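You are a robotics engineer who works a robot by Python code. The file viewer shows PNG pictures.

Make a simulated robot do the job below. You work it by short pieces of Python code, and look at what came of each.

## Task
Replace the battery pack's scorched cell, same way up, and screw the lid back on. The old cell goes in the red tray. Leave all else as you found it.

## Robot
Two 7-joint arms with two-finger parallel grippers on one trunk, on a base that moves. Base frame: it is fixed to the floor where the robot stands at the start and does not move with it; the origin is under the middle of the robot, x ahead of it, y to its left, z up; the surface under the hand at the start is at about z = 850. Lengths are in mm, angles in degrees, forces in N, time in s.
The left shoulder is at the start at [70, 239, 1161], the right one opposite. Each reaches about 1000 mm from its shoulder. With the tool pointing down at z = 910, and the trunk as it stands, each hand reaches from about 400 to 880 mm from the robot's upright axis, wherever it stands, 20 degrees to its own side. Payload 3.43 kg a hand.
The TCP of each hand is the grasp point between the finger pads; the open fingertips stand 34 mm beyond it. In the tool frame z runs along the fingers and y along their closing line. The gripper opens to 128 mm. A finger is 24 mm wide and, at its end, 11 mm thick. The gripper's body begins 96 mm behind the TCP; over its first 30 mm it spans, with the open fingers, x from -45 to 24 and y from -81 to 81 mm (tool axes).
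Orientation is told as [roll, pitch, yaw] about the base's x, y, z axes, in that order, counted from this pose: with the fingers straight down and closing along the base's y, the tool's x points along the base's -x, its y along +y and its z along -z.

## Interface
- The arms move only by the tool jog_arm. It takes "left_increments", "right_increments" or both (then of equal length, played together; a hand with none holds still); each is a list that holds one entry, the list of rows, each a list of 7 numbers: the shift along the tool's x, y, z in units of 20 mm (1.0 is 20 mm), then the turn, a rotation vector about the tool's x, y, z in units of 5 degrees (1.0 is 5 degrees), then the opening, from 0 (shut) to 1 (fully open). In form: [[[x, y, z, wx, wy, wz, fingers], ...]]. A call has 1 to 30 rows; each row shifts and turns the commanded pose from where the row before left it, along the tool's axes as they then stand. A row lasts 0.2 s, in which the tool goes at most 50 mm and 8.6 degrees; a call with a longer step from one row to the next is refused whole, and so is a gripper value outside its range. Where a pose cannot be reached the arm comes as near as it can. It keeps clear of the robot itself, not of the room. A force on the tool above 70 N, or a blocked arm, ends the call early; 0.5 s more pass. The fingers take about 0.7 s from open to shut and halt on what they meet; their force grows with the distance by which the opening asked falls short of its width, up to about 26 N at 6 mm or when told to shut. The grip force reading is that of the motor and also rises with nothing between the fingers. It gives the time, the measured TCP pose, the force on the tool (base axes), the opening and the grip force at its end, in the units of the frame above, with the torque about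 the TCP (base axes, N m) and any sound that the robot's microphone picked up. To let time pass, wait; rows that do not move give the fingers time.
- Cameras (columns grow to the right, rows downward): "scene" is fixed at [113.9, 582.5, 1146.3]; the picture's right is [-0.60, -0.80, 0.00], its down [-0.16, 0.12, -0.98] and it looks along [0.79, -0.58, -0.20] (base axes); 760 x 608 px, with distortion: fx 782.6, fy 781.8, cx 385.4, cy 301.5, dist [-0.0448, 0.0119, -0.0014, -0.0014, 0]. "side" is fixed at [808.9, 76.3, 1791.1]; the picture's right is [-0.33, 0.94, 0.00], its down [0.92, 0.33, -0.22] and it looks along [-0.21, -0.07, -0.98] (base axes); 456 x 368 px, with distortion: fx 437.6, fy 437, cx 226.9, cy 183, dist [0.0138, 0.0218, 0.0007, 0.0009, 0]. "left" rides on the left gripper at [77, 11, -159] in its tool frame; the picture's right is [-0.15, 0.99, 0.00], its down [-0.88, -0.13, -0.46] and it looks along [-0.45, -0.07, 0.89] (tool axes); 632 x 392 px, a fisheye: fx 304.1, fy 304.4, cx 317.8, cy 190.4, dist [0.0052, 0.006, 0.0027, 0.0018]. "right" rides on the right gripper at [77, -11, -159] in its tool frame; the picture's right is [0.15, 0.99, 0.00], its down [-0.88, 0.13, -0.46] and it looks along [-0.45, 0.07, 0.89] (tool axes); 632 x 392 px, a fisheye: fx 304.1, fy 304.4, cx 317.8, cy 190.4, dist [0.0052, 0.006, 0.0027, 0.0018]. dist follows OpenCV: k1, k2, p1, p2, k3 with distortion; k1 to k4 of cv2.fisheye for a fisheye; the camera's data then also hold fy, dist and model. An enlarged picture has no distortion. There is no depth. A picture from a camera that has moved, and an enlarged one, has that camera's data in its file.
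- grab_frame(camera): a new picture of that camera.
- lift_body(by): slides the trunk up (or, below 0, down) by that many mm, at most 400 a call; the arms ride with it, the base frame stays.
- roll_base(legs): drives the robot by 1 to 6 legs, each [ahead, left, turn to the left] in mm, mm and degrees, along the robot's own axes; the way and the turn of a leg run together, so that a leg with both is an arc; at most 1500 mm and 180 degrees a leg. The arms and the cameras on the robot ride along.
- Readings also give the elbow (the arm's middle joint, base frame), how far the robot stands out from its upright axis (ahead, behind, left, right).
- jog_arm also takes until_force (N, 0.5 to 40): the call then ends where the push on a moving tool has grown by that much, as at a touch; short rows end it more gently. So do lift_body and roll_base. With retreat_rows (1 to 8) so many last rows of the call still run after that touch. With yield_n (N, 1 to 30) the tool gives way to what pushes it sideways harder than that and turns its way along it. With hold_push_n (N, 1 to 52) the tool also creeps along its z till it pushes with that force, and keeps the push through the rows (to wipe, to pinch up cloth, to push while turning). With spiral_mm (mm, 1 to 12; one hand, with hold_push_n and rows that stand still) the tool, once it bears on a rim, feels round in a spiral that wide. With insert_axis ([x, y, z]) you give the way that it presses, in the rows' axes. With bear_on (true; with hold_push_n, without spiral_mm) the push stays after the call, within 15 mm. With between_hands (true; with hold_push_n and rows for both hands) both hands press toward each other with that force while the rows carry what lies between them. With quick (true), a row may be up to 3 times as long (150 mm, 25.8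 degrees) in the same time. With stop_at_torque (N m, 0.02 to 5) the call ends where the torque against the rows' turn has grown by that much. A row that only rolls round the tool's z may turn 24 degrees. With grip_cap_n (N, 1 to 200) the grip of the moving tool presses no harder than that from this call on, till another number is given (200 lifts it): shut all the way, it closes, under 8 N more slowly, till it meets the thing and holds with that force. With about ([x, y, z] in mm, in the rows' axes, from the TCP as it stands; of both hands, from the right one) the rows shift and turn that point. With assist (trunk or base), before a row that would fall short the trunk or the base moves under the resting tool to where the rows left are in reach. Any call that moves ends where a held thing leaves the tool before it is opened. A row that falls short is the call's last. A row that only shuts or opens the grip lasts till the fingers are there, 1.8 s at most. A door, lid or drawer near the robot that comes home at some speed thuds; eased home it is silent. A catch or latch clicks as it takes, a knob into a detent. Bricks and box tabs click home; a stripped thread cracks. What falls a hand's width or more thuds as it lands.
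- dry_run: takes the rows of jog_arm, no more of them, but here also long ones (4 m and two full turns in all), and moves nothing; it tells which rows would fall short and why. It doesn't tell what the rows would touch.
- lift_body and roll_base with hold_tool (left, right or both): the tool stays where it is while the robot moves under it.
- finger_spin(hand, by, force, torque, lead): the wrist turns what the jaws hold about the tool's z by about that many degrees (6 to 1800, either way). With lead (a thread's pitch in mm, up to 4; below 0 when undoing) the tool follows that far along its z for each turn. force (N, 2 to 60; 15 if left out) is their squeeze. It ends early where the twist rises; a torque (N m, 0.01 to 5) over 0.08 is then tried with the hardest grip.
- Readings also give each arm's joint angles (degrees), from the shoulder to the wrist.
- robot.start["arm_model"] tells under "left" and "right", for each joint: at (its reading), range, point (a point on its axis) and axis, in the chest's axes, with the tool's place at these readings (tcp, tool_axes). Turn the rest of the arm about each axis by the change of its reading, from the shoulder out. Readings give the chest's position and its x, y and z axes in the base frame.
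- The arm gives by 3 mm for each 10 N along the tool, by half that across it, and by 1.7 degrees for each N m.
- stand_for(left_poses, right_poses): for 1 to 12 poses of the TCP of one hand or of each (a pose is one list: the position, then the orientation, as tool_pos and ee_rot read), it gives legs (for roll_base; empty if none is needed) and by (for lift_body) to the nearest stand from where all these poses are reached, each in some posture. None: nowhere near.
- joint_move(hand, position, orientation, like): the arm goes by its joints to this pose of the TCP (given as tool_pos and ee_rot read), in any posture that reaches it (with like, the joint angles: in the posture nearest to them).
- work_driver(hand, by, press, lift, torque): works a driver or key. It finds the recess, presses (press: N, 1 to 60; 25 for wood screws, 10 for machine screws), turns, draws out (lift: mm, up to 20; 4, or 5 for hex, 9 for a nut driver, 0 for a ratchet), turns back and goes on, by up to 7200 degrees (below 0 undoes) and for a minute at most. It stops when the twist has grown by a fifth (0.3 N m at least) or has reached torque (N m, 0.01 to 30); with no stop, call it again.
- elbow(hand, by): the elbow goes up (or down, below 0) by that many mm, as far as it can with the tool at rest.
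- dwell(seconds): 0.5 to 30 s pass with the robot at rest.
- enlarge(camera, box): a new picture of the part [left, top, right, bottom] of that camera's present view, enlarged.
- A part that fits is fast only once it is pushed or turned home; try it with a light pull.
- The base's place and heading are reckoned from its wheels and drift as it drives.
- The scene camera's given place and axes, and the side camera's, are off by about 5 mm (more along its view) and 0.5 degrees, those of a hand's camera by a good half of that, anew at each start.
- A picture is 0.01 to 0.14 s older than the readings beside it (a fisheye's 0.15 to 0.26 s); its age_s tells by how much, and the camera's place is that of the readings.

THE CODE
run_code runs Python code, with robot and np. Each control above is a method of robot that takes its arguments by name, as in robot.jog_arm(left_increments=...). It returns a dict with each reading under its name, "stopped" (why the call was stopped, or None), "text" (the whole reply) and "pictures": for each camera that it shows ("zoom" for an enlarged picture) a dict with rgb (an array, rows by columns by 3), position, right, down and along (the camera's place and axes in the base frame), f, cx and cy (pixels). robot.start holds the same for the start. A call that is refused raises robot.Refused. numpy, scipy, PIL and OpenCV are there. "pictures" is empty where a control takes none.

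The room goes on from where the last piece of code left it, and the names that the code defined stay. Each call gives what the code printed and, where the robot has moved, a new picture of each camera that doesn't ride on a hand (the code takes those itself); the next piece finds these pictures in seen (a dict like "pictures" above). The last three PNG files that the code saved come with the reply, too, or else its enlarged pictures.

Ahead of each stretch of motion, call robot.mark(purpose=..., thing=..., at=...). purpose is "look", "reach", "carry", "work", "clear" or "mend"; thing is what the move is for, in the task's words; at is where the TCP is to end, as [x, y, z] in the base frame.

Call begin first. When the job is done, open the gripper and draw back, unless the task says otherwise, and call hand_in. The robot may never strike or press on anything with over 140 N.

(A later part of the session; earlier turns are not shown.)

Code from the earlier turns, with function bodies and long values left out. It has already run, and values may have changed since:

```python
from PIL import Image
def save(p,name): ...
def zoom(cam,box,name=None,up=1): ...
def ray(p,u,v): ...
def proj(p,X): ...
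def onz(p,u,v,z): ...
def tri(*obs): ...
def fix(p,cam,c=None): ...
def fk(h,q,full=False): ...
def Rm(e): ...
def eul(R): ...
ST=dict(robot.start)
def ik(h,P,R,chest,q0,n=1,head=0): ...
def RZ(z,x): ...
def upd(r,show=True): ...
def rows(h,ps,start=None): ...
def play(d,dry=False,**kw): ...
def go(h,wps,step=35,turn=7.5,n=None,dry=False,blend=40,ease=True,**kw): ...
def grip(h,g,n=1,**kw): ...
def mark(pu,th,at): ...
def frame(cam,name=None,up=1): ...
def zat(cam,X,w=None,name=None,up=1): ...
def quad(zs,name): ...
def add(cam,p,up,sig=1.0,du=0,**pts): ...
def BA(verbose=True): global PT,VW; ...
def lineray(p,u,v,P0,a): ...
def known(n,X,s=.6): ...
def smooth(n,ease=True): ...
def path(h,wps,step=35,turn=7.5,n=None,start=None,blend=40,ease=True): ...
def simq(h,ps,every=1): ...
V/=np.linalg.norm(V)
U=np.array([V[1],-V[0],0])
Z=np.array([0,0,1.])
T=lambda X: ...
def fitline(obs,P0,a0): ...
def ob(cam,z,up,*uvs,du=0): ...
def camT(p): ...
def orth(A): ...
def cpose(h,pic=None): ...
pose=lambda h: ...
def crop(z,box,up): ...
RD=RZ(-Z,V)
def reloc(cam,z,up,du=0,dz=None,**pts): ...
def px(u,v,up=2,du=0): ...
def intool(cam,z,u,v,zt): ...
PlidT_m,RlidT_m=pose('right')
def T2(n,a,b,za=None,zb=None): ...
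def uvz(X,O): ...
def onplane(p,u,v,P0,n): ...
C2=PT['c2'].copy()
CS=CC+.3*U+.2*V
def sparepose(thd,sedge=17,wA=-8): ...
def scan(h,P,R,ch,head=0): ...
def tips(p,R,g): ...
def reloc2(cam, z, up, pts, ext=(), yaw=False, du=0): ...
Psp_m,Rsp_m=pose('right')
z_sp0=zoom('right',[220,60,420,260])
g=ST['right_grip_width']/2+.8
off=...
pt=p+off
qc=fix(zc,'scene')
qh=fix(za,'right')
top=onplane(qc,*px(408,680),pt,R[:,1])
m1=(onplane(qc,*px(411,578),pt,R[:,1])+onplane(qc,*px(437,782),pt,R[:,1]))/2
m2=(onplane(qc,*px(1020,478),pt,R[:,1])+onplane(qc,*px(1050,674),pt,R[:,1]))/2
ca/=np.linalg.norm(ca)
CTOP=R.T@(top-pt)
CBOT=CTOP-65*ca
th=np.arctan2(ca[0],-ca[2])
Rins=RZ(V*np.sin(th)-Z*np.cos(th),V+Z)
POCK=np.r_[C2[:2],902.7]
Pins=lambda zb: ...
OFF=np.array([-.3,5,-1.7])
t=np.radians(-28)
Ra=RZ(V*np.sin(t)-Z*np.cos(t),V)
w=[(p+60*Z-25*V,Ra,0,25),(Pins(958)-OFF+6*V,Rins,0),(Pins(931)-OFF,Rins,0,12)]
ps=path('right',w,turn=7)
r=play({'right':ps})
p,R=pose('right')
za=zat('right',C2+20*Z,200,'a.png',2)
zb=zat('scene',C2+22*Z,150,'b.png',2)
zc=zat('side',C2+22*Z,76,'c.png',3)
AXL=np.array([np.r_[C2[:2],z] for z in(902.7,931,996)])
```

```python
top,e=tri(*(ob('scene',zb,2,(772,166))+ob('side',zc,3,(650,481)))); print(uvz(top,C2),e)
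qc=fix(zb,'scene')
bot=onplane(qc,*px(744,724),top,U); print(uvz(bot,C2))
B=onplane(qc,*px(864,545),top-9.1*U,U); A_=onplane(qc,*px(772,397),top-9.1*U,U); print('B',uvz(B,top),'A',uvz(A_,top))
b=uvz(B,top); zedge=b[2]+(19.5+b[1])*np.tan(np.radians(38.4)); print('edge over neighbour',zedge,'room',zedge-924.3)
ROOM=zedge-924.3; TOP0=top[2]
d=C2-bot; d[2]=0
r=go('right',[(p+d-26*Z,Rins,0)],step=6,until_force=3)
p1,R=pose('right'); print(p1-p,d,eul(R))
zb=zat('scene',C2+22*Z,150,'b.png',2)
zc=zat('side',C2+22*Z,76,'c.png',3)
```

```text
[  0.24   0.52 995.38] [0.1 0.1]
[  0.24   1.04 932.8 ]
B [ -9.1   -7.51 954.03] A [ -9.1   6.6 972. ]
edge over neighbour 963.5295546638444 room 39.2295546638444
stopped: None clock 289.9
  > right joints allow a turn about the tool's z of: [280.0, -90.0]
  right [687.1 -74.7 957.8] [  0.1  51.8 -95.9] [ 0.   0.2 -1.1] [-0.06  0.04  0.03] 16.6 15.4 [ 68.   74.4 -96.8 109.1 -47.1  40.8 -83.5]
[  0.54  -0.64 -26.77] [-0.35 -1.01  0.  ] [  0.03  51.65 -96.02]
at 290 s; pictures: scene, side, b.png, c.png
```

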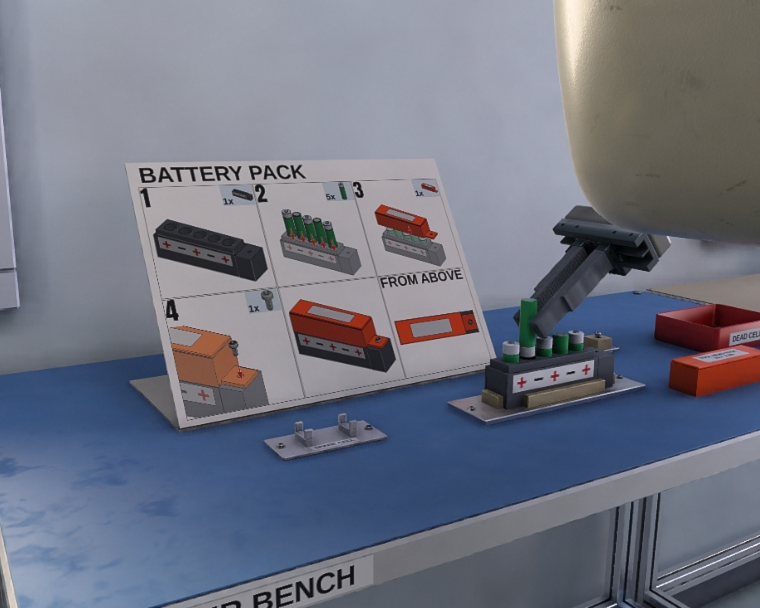

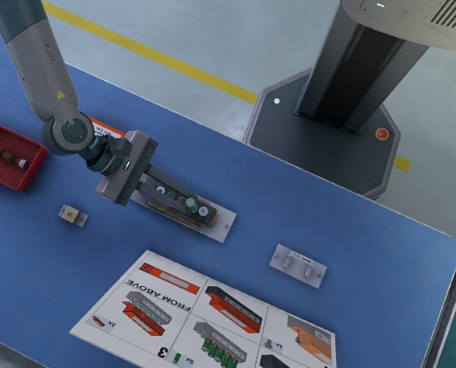

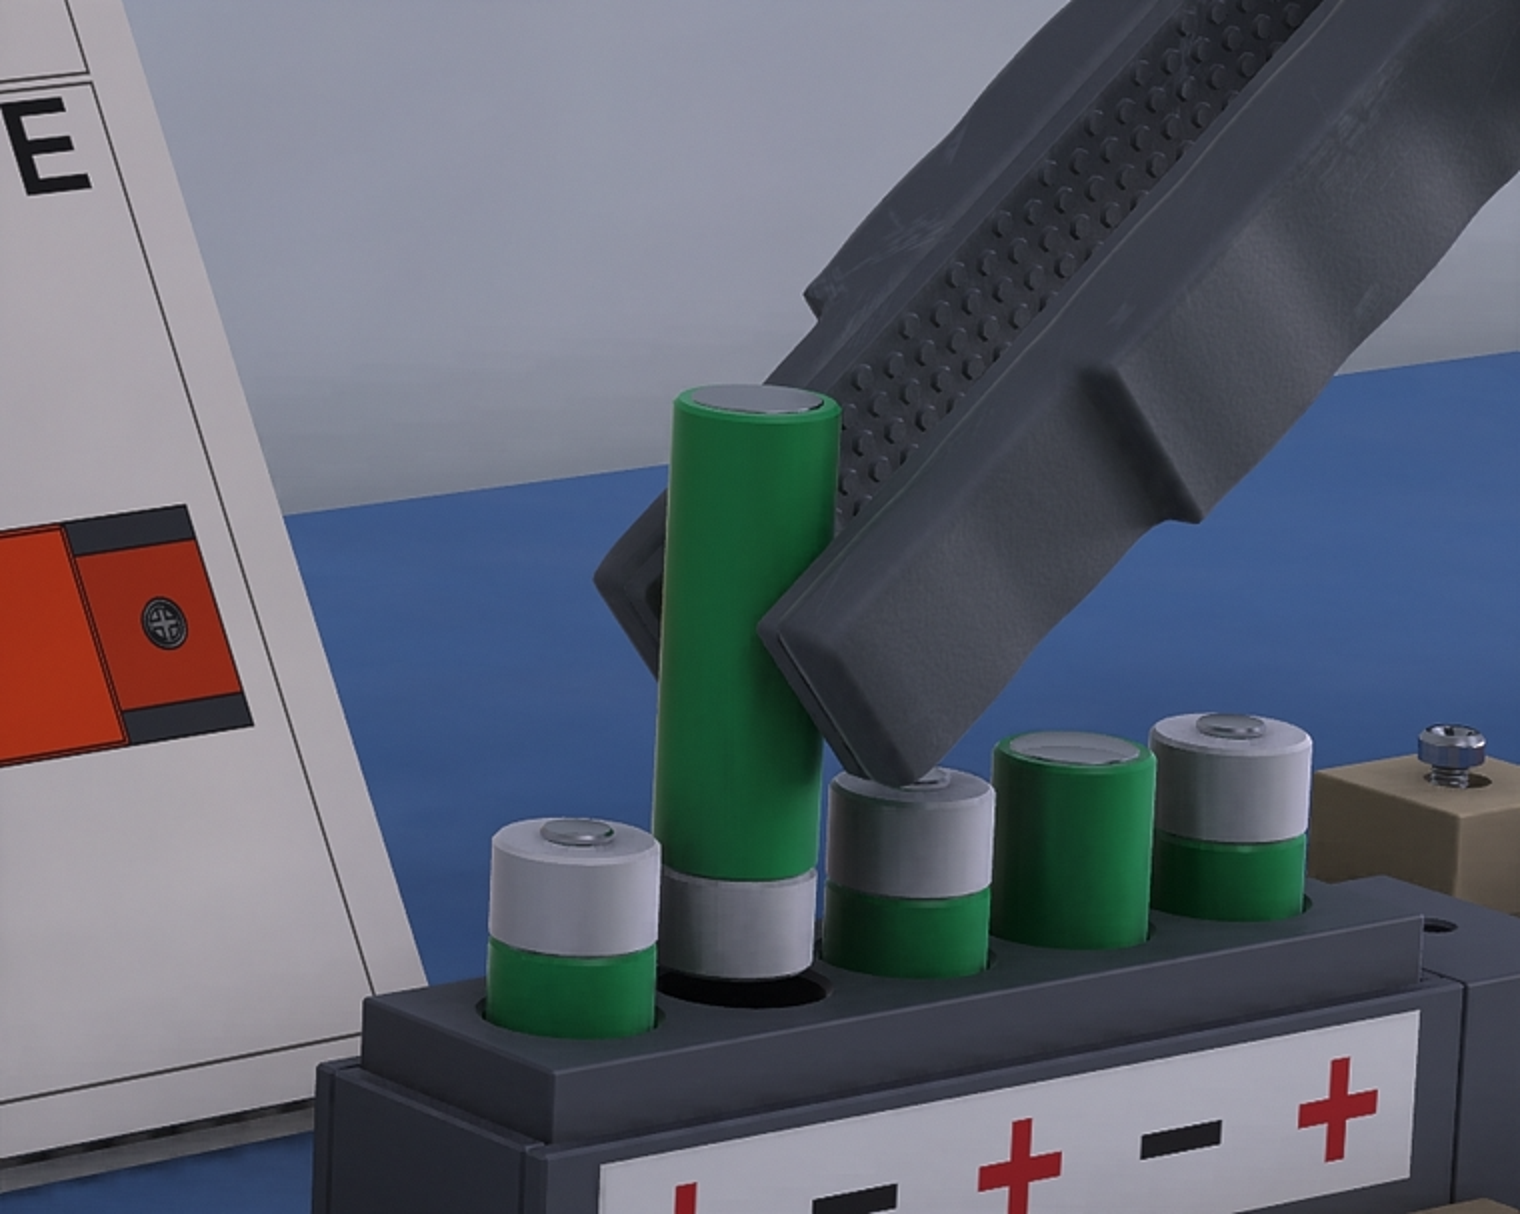

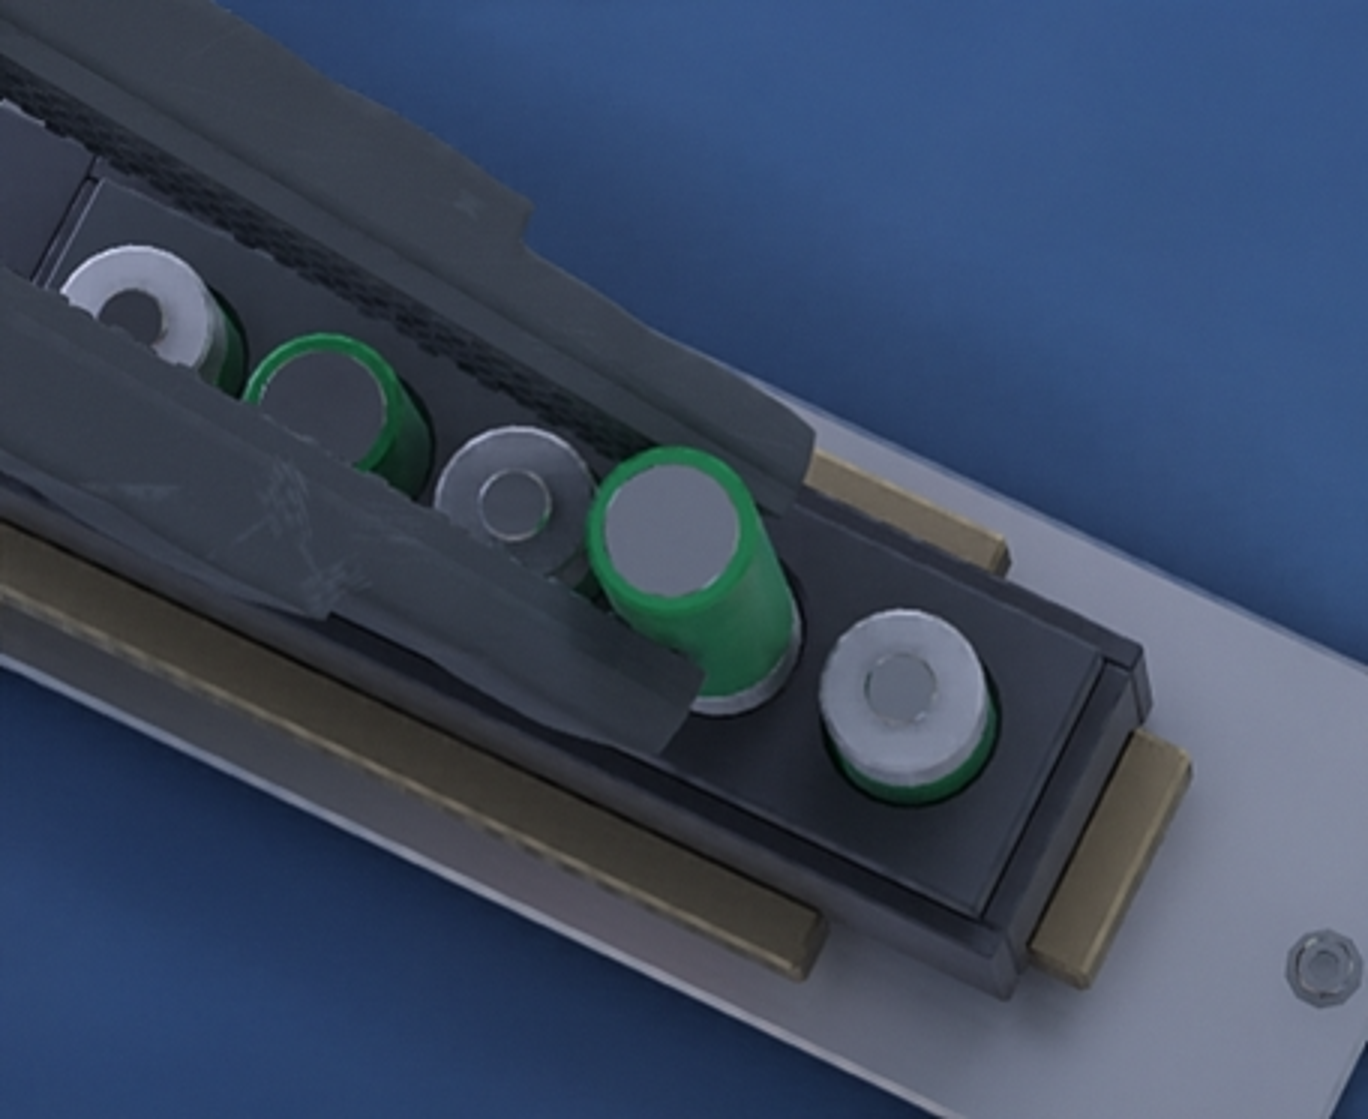

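```python
top,e=tri(*(ob('scene',zb,2,(758,399))+ob('side',zc,3,(672,531)))); print(uvz(top,C2),e)
bot=onplane(fix(zb,'scene'),*px(730,950),top,U); print(uvz(bot,C2))
d=C2-bot; d[2]=0; room=ROOM-(TOP0-top[2]); print(d,room)
p,R=pose('right')
ps=[(p+d-.5*Z,R,0),(p+d-1.5*Z,R,0)]+[(p+d-k*Z,R,0) for k in np.linspace(3,room,6)]
r=play({'right':ps},until_force=2.5)
p1,R=pose('right'); print(p1-p,eul(R))
zb=zat('scene',C2+22*Z,150,'b.png',2)
zc=zat('side',C2+22*Z,76,'c.png',3)
```

```text
[  0.66   0.66 969.39] [0.08 0.08]
[  0.66   1.22 906.82]
[-0.79 -1.14  0.  ] 13.24075275857308
stopped: stopped in row 5 (right hand): the force on the tool changed by as much as was asked; the commanded pose now lies on the row's line, as far along as the tool got clock 291.5
  > right joints allow a turn about the tool's z of: [280.0, -90.0]
  > stopped in row 5 (right hand): the force on the tool changed by as much as was asked; the commanded pose now lies on the row's line, as far along as the tool got
  right [686.5 -75.6 955.1] [  0.1  51.6 -95.8] [0.3 0.6 0.2] [-0.03  0.03 -0.03] 16.6 15.9 [ 67.5  74.4 -96.7 109.  -47.1  40.5 -83.9]
[-0.98  0.11 -2.4 ] [  0.03  51.57 -95.98]
at 291 s; pictures: scene, side, b.png, c.png
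```

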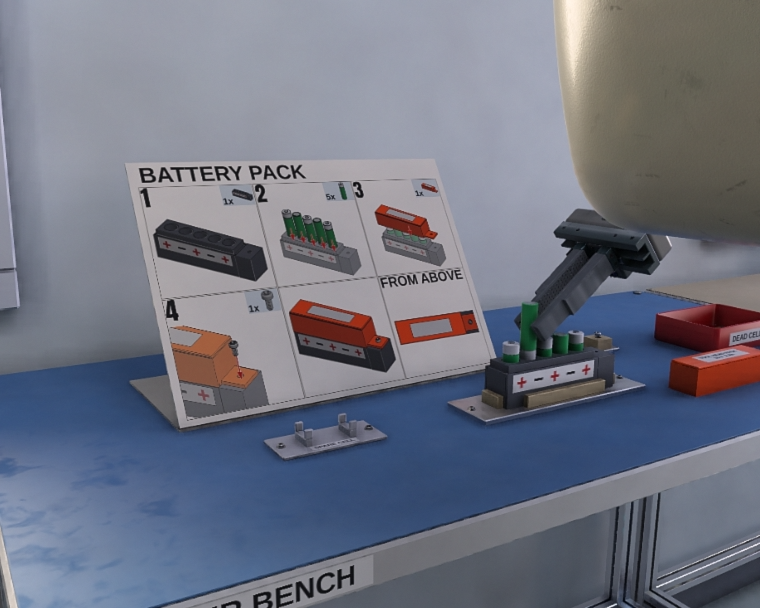

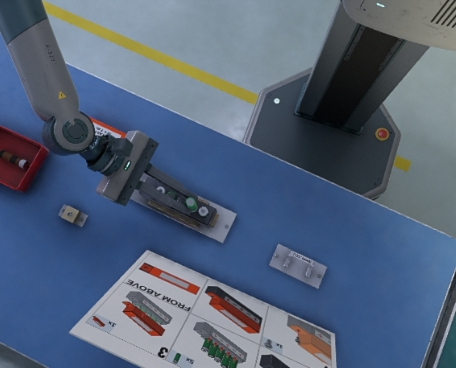

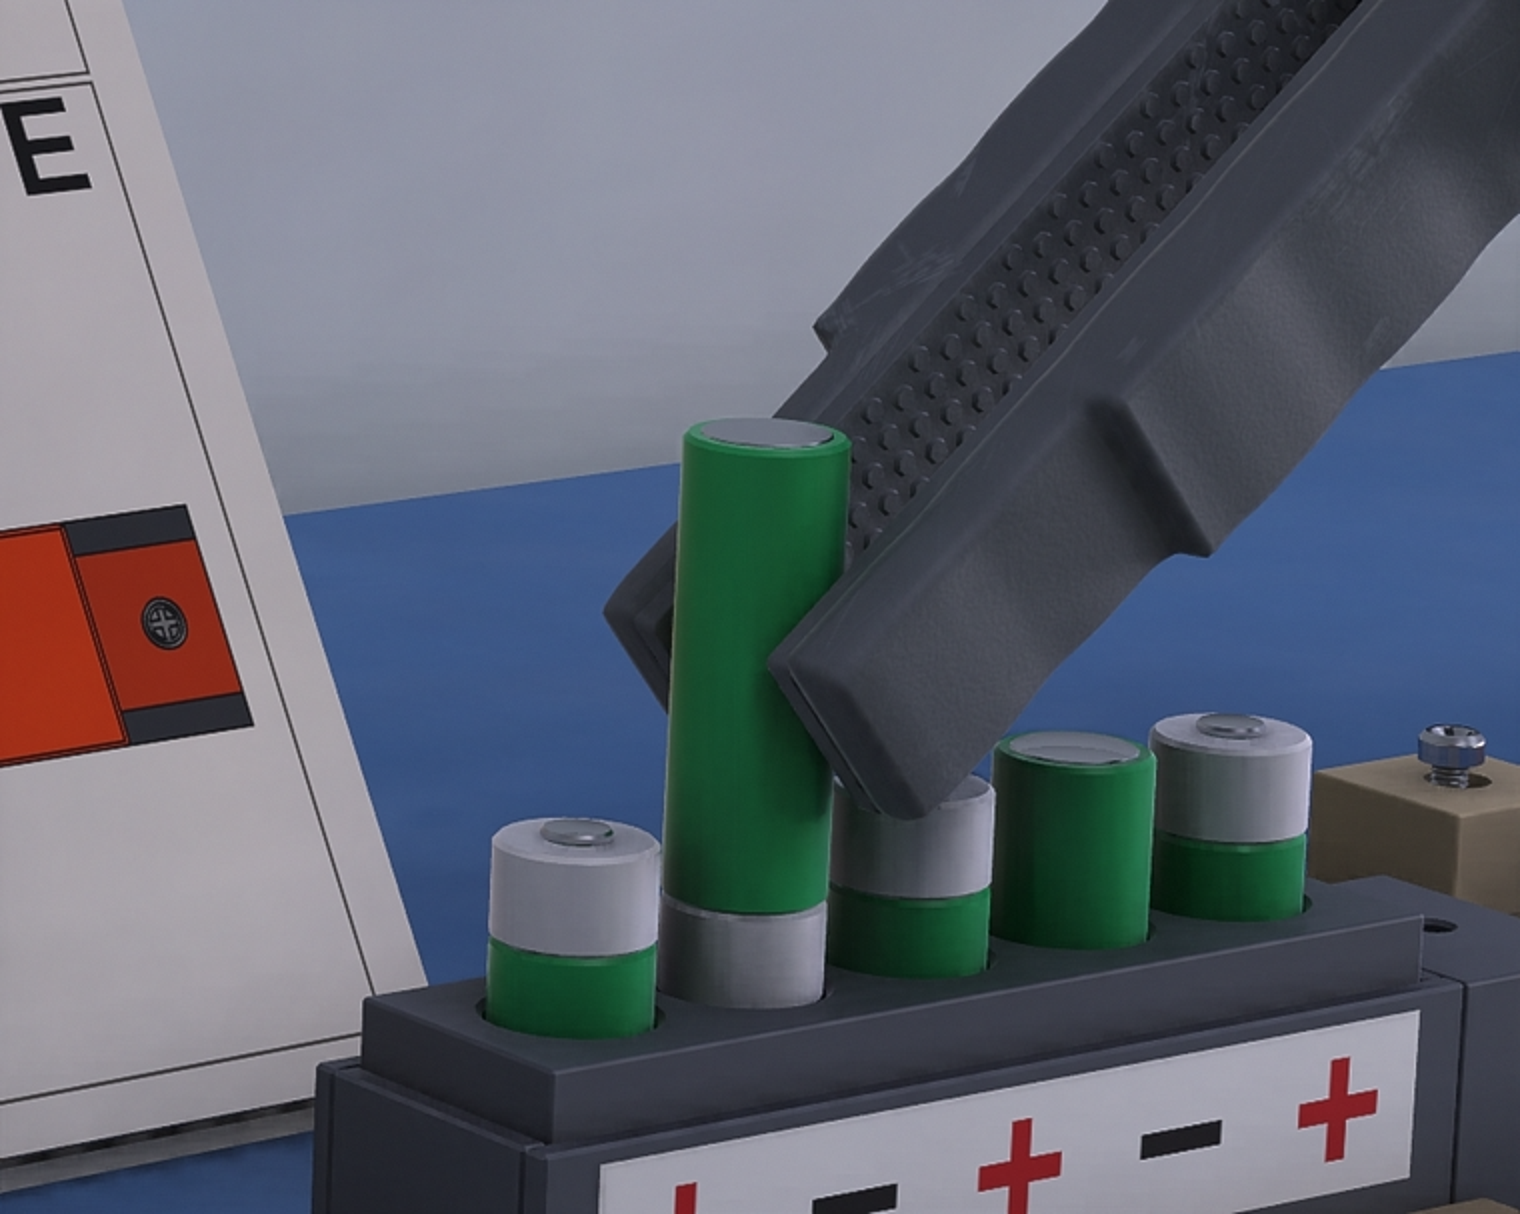

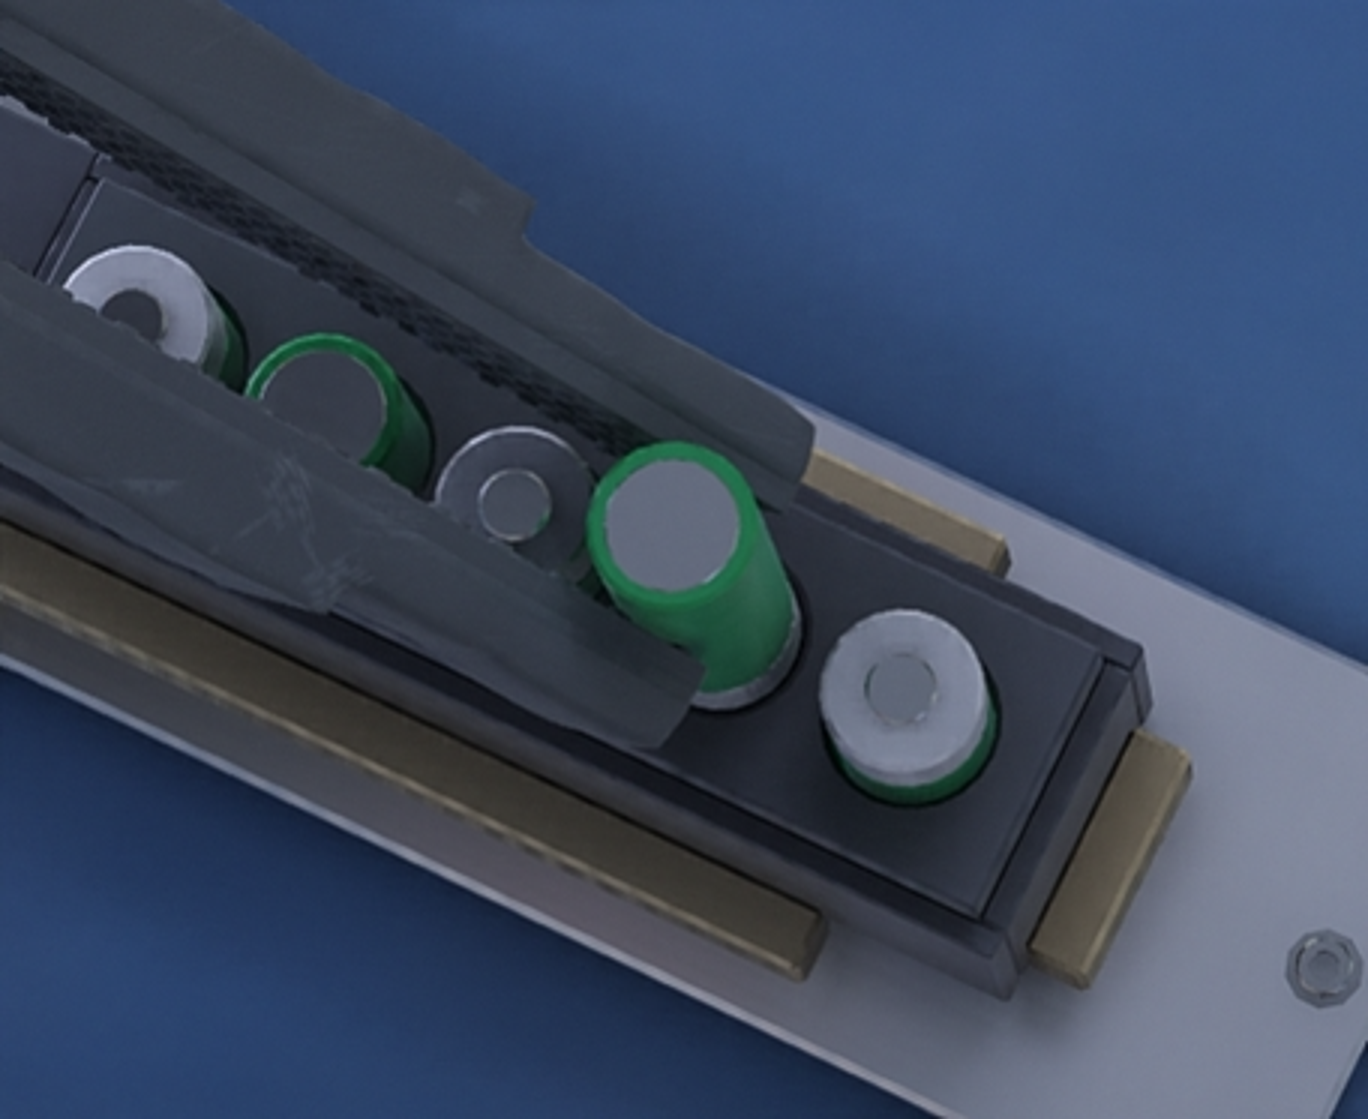

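```python
top,e=tri(*(ob('scene',zb,2,(767,432))+ob('side',zc,3,(672,525)))); print(uvz(top,C2),e)
bot=onplane(fix(zb,'scene'),*px(740,983),top,U); print(uvz(bot,C2))
def bright(z,box,up,gam=.55):
    return (255*(crop(z,box,up)/255.)**gam).astype(np.uint8)
z1=zat('scene',POCK+3*Z,90); z2=zat('side',POCK,55); z3=zat('right',POCK,80)
Image.fromarray(bright(z1,(180,200,580,400),4)).save('a.png')
Image.fromarray(bright(z2,(108,86,348,286),5)).save('b.png')
Image.fromarray(bright(z3,(116,66,516,566),2)).save('c.png')
```

```text
[ -0.3   -0.13 965.81] [0.18 0.18]
[ -0.3    0.39 903.14]
at 291 s; pictures: a.png, b.png, c.png
```

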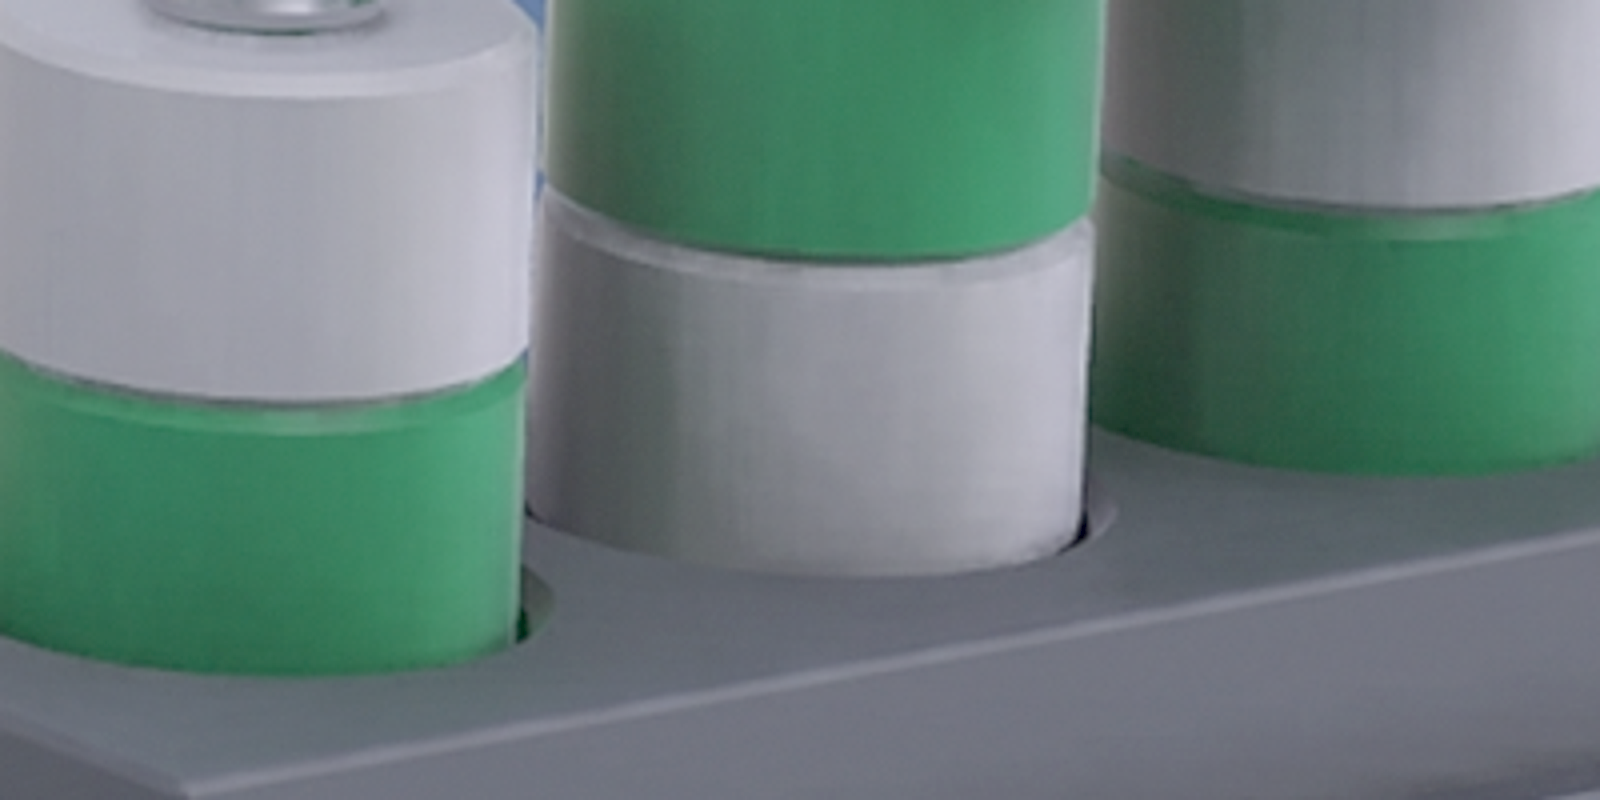

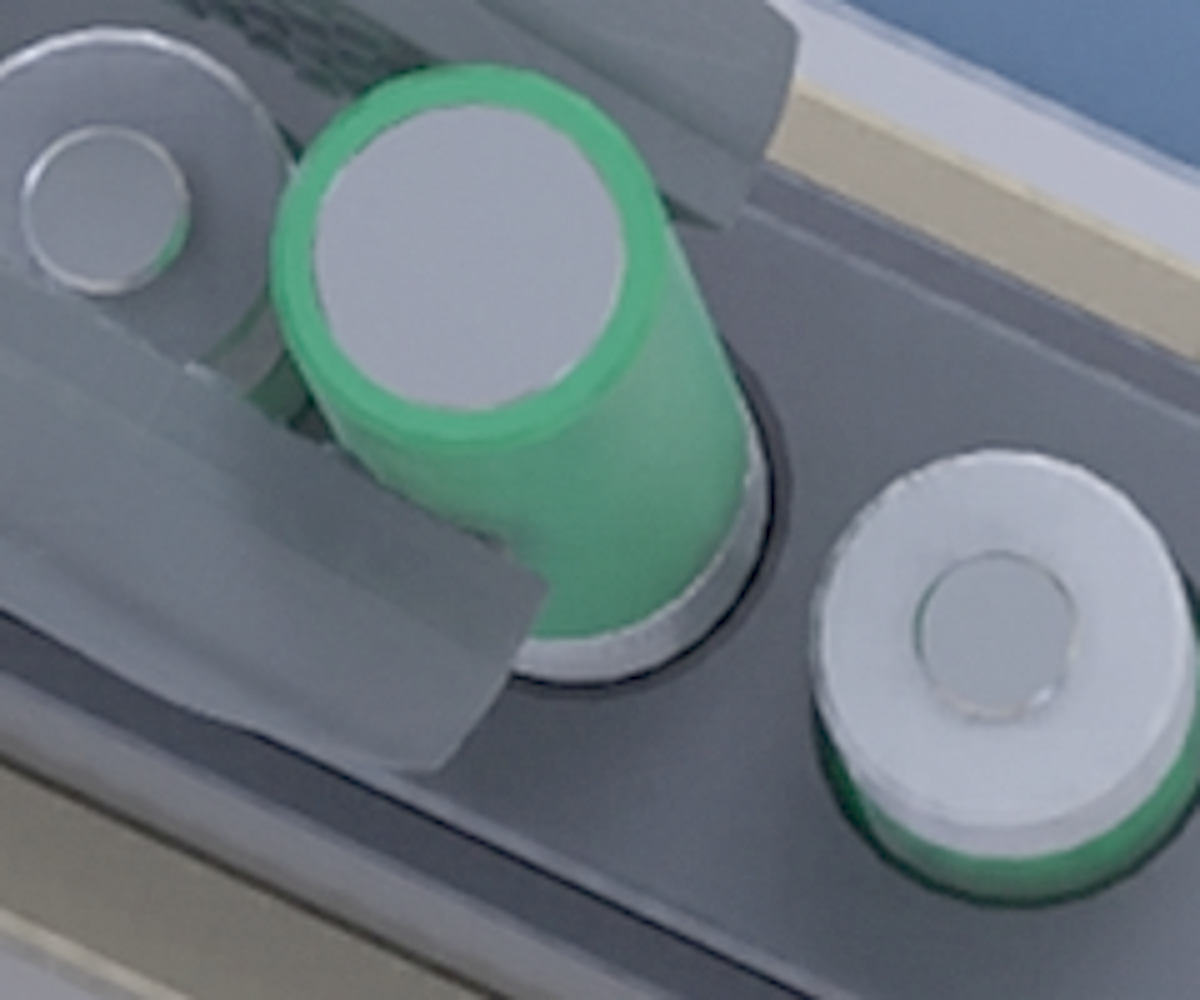

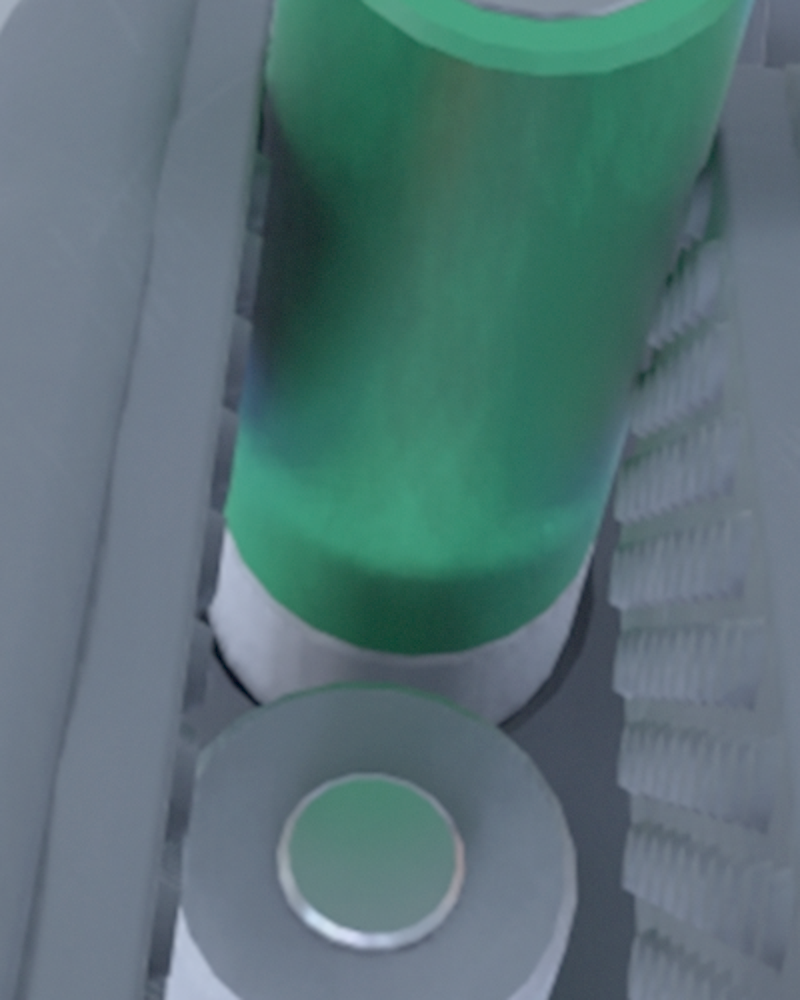

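```python
room=ROOM-(TOP0-top[2]); print(room)
p,R=pose('right')
r=play({'right':[(p+.15*U-k*Z,R,0) for k in np.linspace(1.3,room+.3,8)]},until_force=5)
p1,R=pose('right'); print(p1-p,eul(R))
zb=zat('scene',C2+22*Z,150,'b.png',2)
zc=zat('side',C2+22*Z,76,'c.png',1)
```

```text
9.657094988208655
stopped: None clock 293.5
  > right joints allow a turn about the tool's z of: [280.0, -90.0]
  right [686.  -76.6 945.9] [  0.2  51.7 -95.9] [-0.7 -0.8 -1. ] [-0.01 -0.01 -0.01] 16.6 15.8 [ 66.3  73.9 -96.6 108.1 -46.7  40.1 -85.2]
[  0.59  -0.96 -10.58] [  0.02  51.67 -96.04]
at 293 s; pictures: scene, side, b.png, c.png
```

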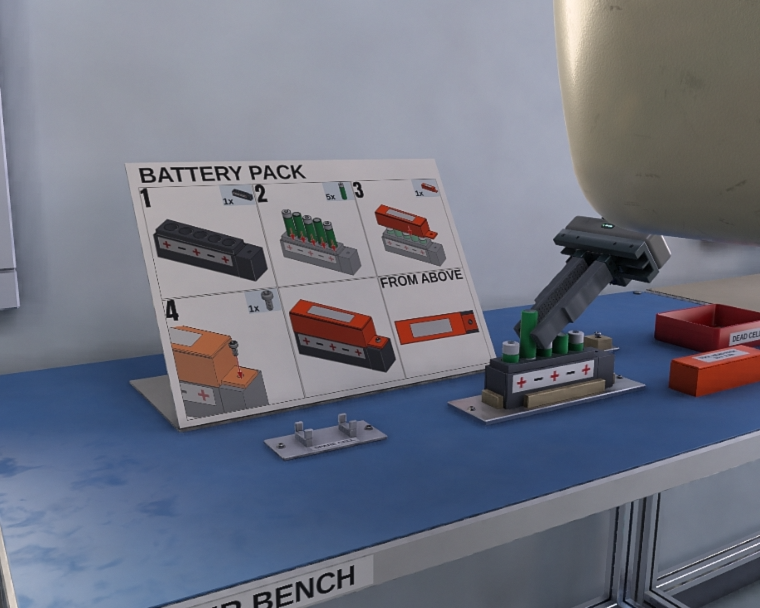

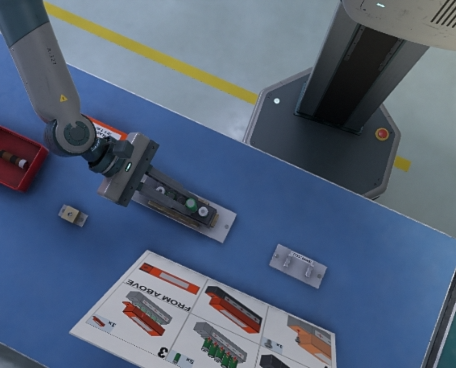

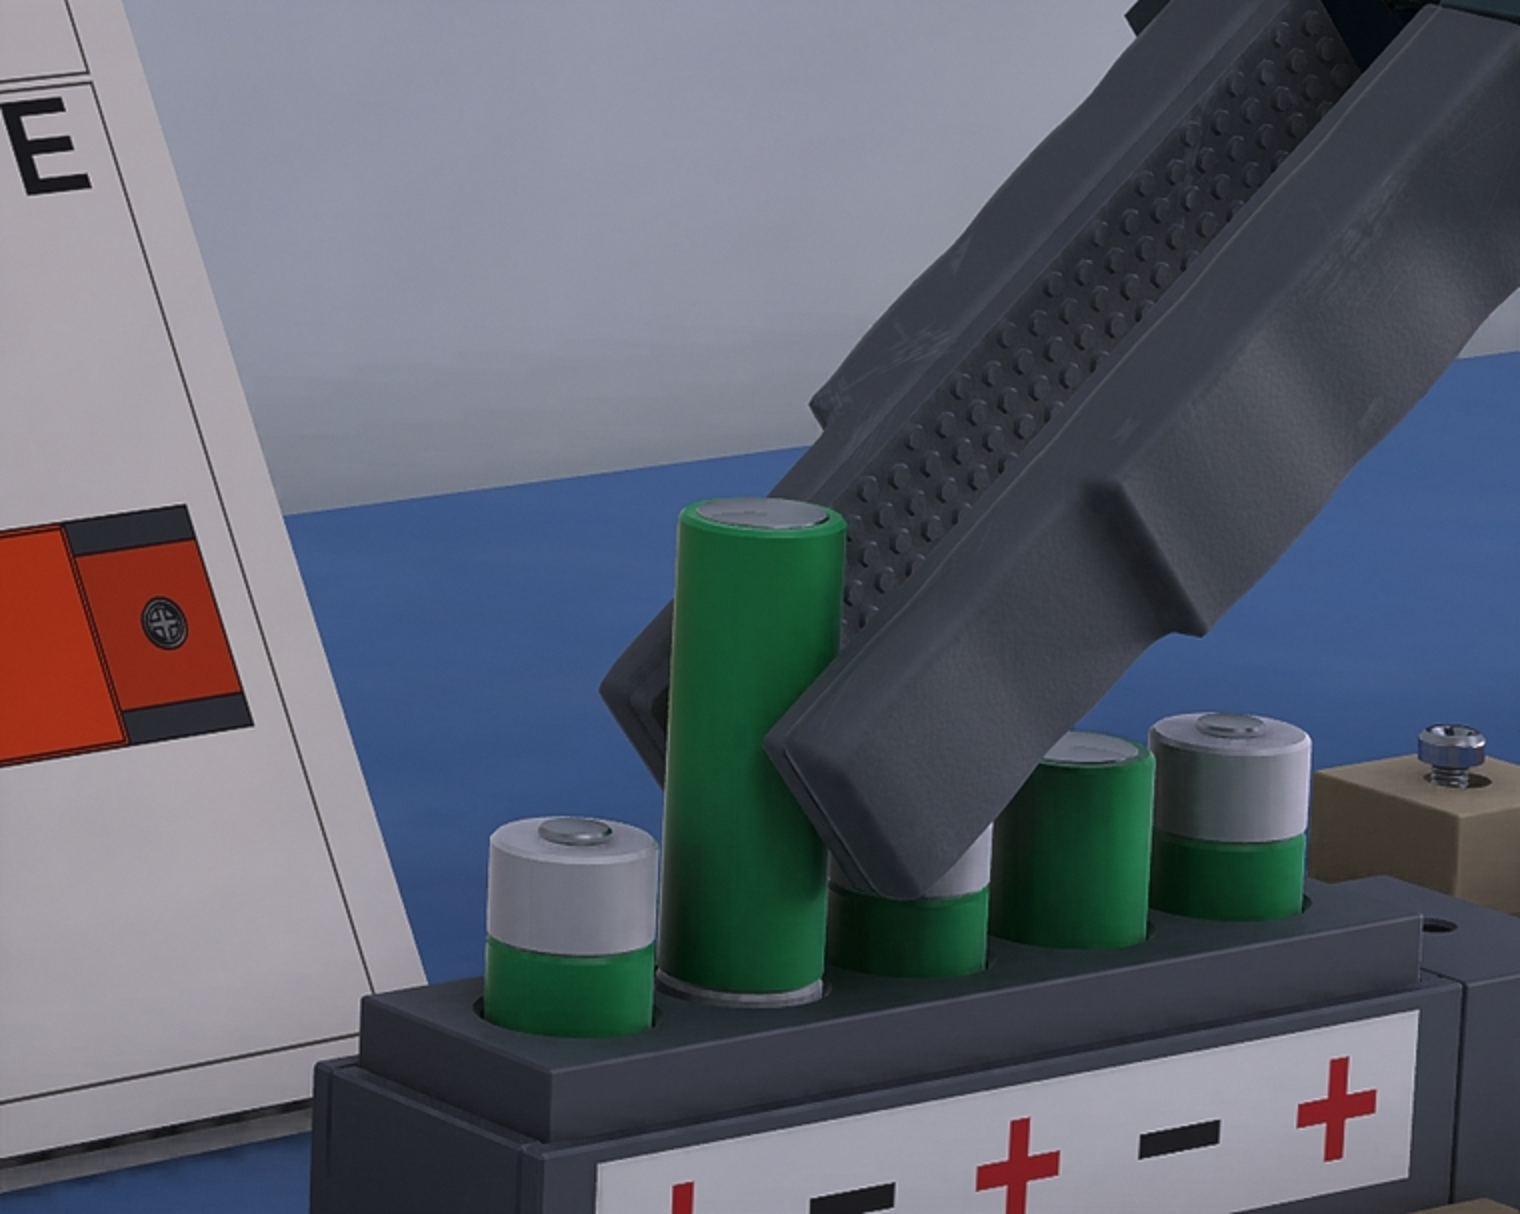

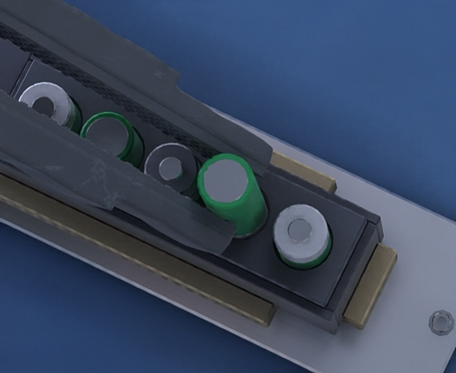

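```python
mark('clear','spare cell',p1+30*Z)
r=grip('right',20,n=2)
zb=zat('scene',C2+22*Z,150,'b.png',2)
zc=zat('side',C2+22*Z,76,'c.png',2)
```

```text
stopped: None clock 294.9
  > left_mean force: [0.07, 0.09, -0.94]
  > right_mean force: [-0.03, -0.06, 0.07]
  > right joints allow a turn about the tool's z of: [280.0, -90.0]
  right [686.5 -76.2 945.6] [  0.   51.7 -96. ] [ 0.1 -0.2 -0.1] [-0.03 -0.04 -0.02] 19.8 0.0 [ 66.3  73.7 -96.6 108.  -46.7  40.1 -85.1]
at 295 s; pictures: scene, side, b.png, c.png
```

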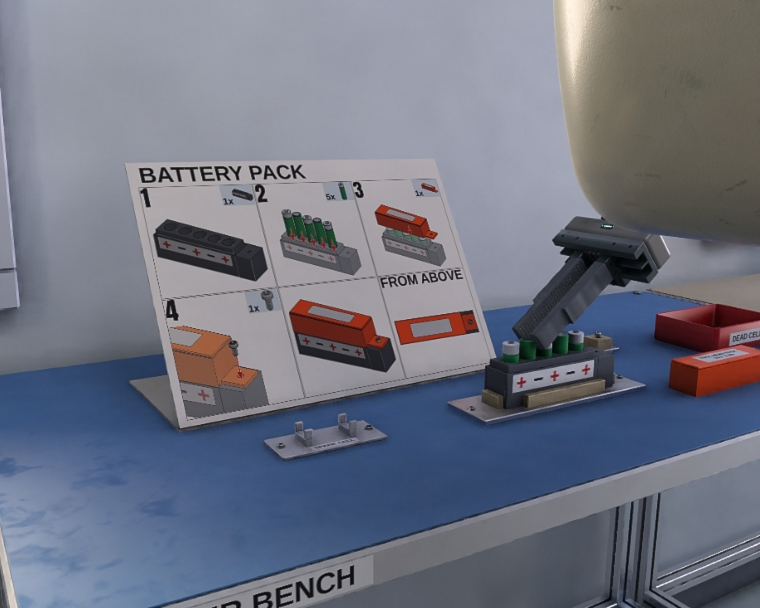

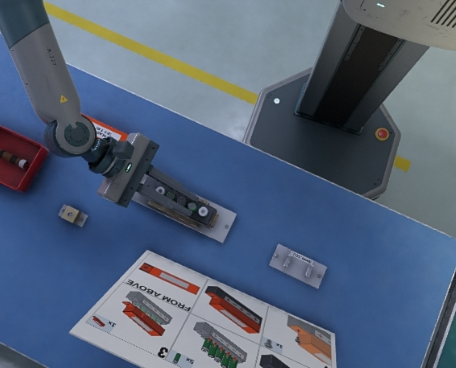

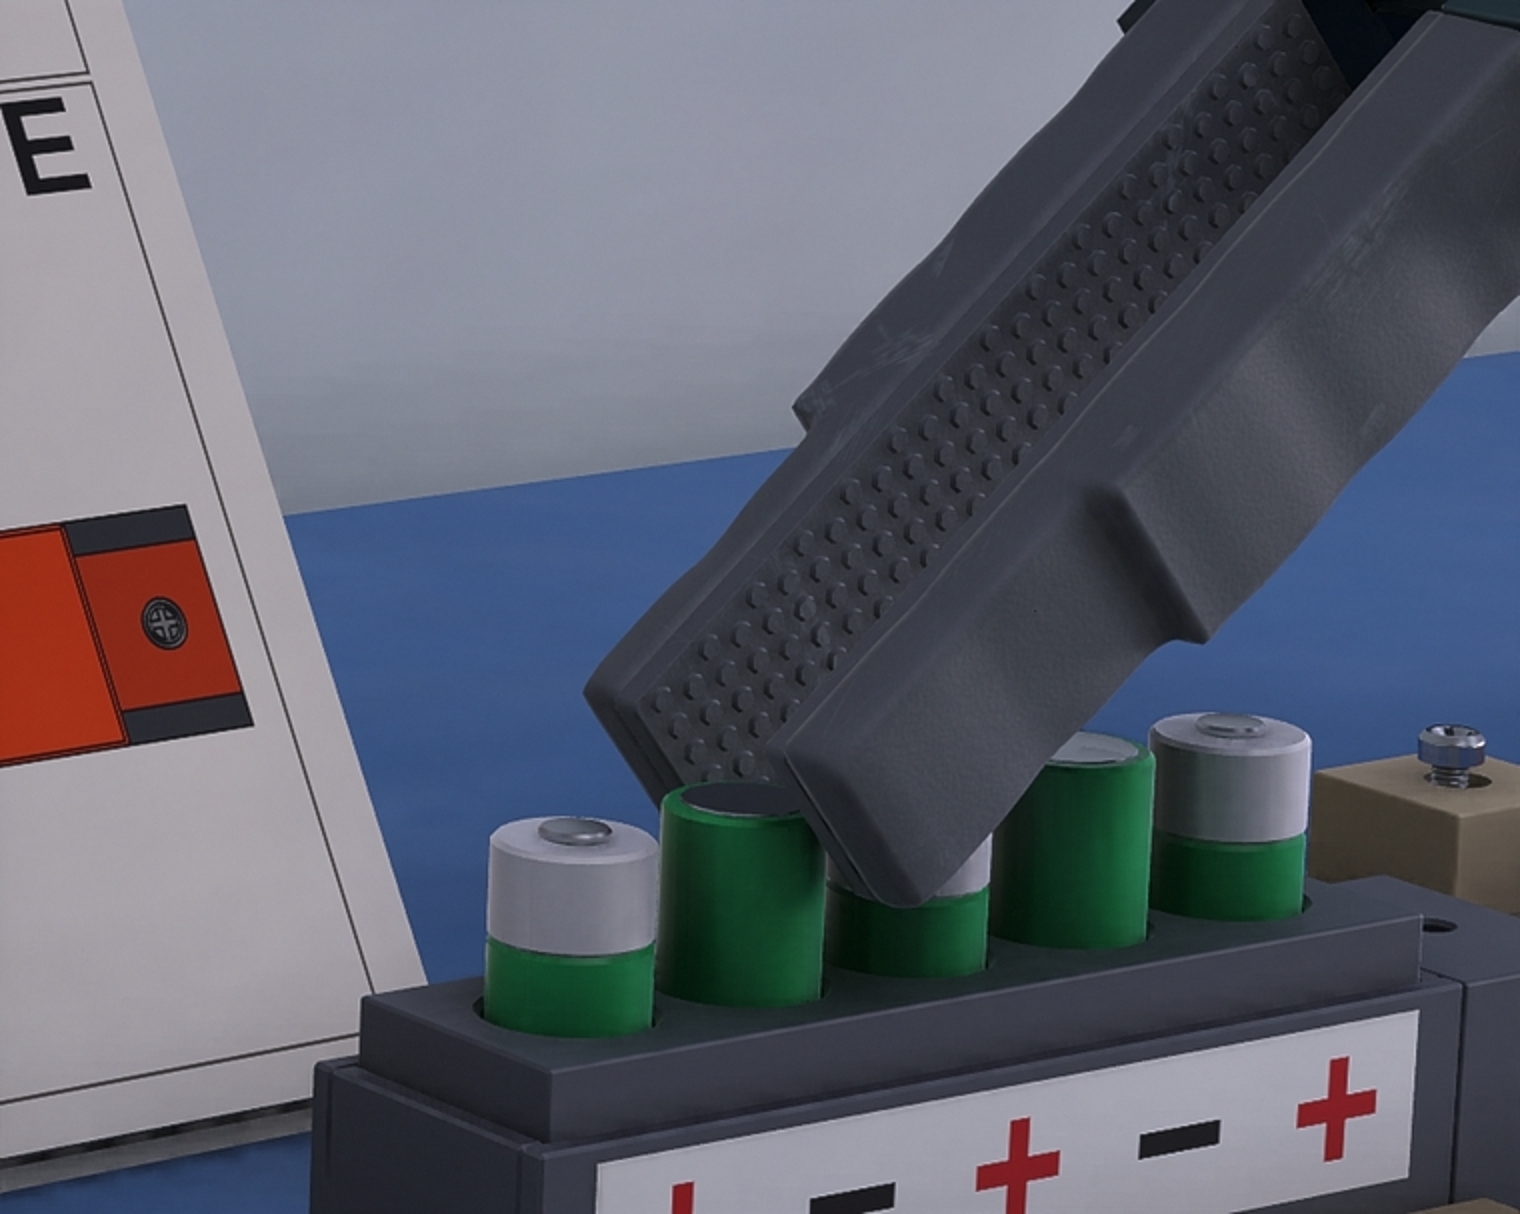

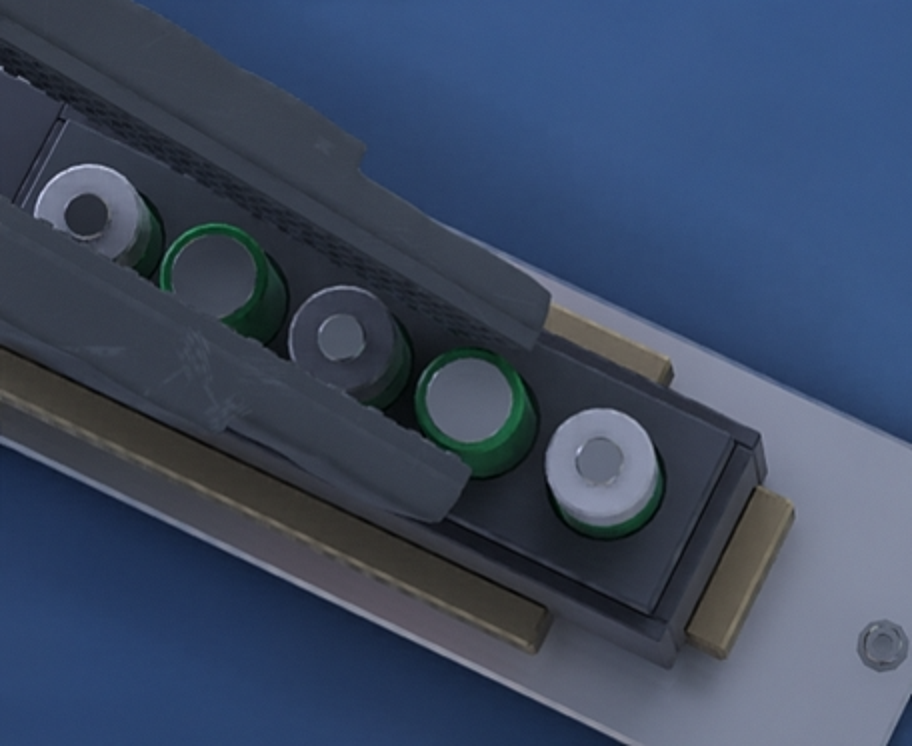

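```python
top,e=tri(*(ob('scene',zb,2,(744,798))+ob('side',zc,2,(470,401)))); print('new cell top',uvz(top,C2),e)
p,R=pose('right')
t=np.radians(30); Rq=RZ(V*np.sin(t)-Z*np.cos(t),V)
mark('reach','lid',PlidT_m)
r=go('right',[(p+22*Z-4*V,None,40,14),(p+55*Z-35*U,Rq,60)])
if r['stopped'] is None:
    r=upd(robot.roll_base(legs=[[-8,-262,0]])); print(ST['robot x, y, heading'])
if r['stopped'] is None:
    r=go('right',[(PlidT_m+68*Z,RD,62),(PlidT_m+34*Z,RD,62,18)])
p,R=pose('right'); print(p,eul(R),PlidT_m)
za=zoom('right',[150,0,490,290],'a.png',2)
zb=zat('scene',PlidT_m+10*Z,150,'b.png',2)
print(proj(fix(zb,'scene'),tips(p,R,ST['right_grip_width']))*2+.5)
```

```text
new cell top [  0.55   0.23 924.19] [0.04 0.04]
stopped: None clock 296.9
  > right joints allow a turn about the tool's z of: [210.0, -130.0]
  right [ 652.3  -73.  1000.7] [  0.2  30.3 -96. ] [ 0.1 -1.   0.5] [-0.02  0.01  0.01] 60.9 0.1 [ 82.1  75.8 -99.6 125.8 -82.3  52.4 -40.9]
stopped: None clock 299.3
  left [ 562.2  374.7 1133.6] [  -0.1   -0.2 -142.6] [ 0.  -0.9 -0.1] [-0.05  0.01  0.01] 32.4 25.9 [ 87.5  84.8 -75.2 137.2 -81.   98.4  90.4]
  right [ 643.7 -334.   999.6] [  0.2  30.1 -96.1] [0.2 0.1 0. ] [-0.01  0.03 -0.04] 60.9 0.1 [ 82.3  75.7 -99.6 125.9 -82.6  52.7 -40.5]
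[193.0, -44.1, 0.3]
stopped: None clock 302.1
  > right joints allow a turn about the tool's z of: [180.0, -180.0]
  right [ 595.6 -294.9  933.5] [  0.    0.1 -96.3] [-0.5 -0.1 -0.1] [0.02 0.   0.02] 60.9 0.1 [  81.2   55.6 -107.4  136.1 -111.8   76.8    0.1]
[ 596.44 -295.18  934.44] [ -0.    -0.03 -96.35] [ 596.97 -295.84  900.1 ]
[[ 879.33  640.75]
 [1322.97  758.08]
 [1003.14  617.84]
 [1448.26  732.4 ]]
at 302 s; pictures: scene, side, a.png, b.png
```

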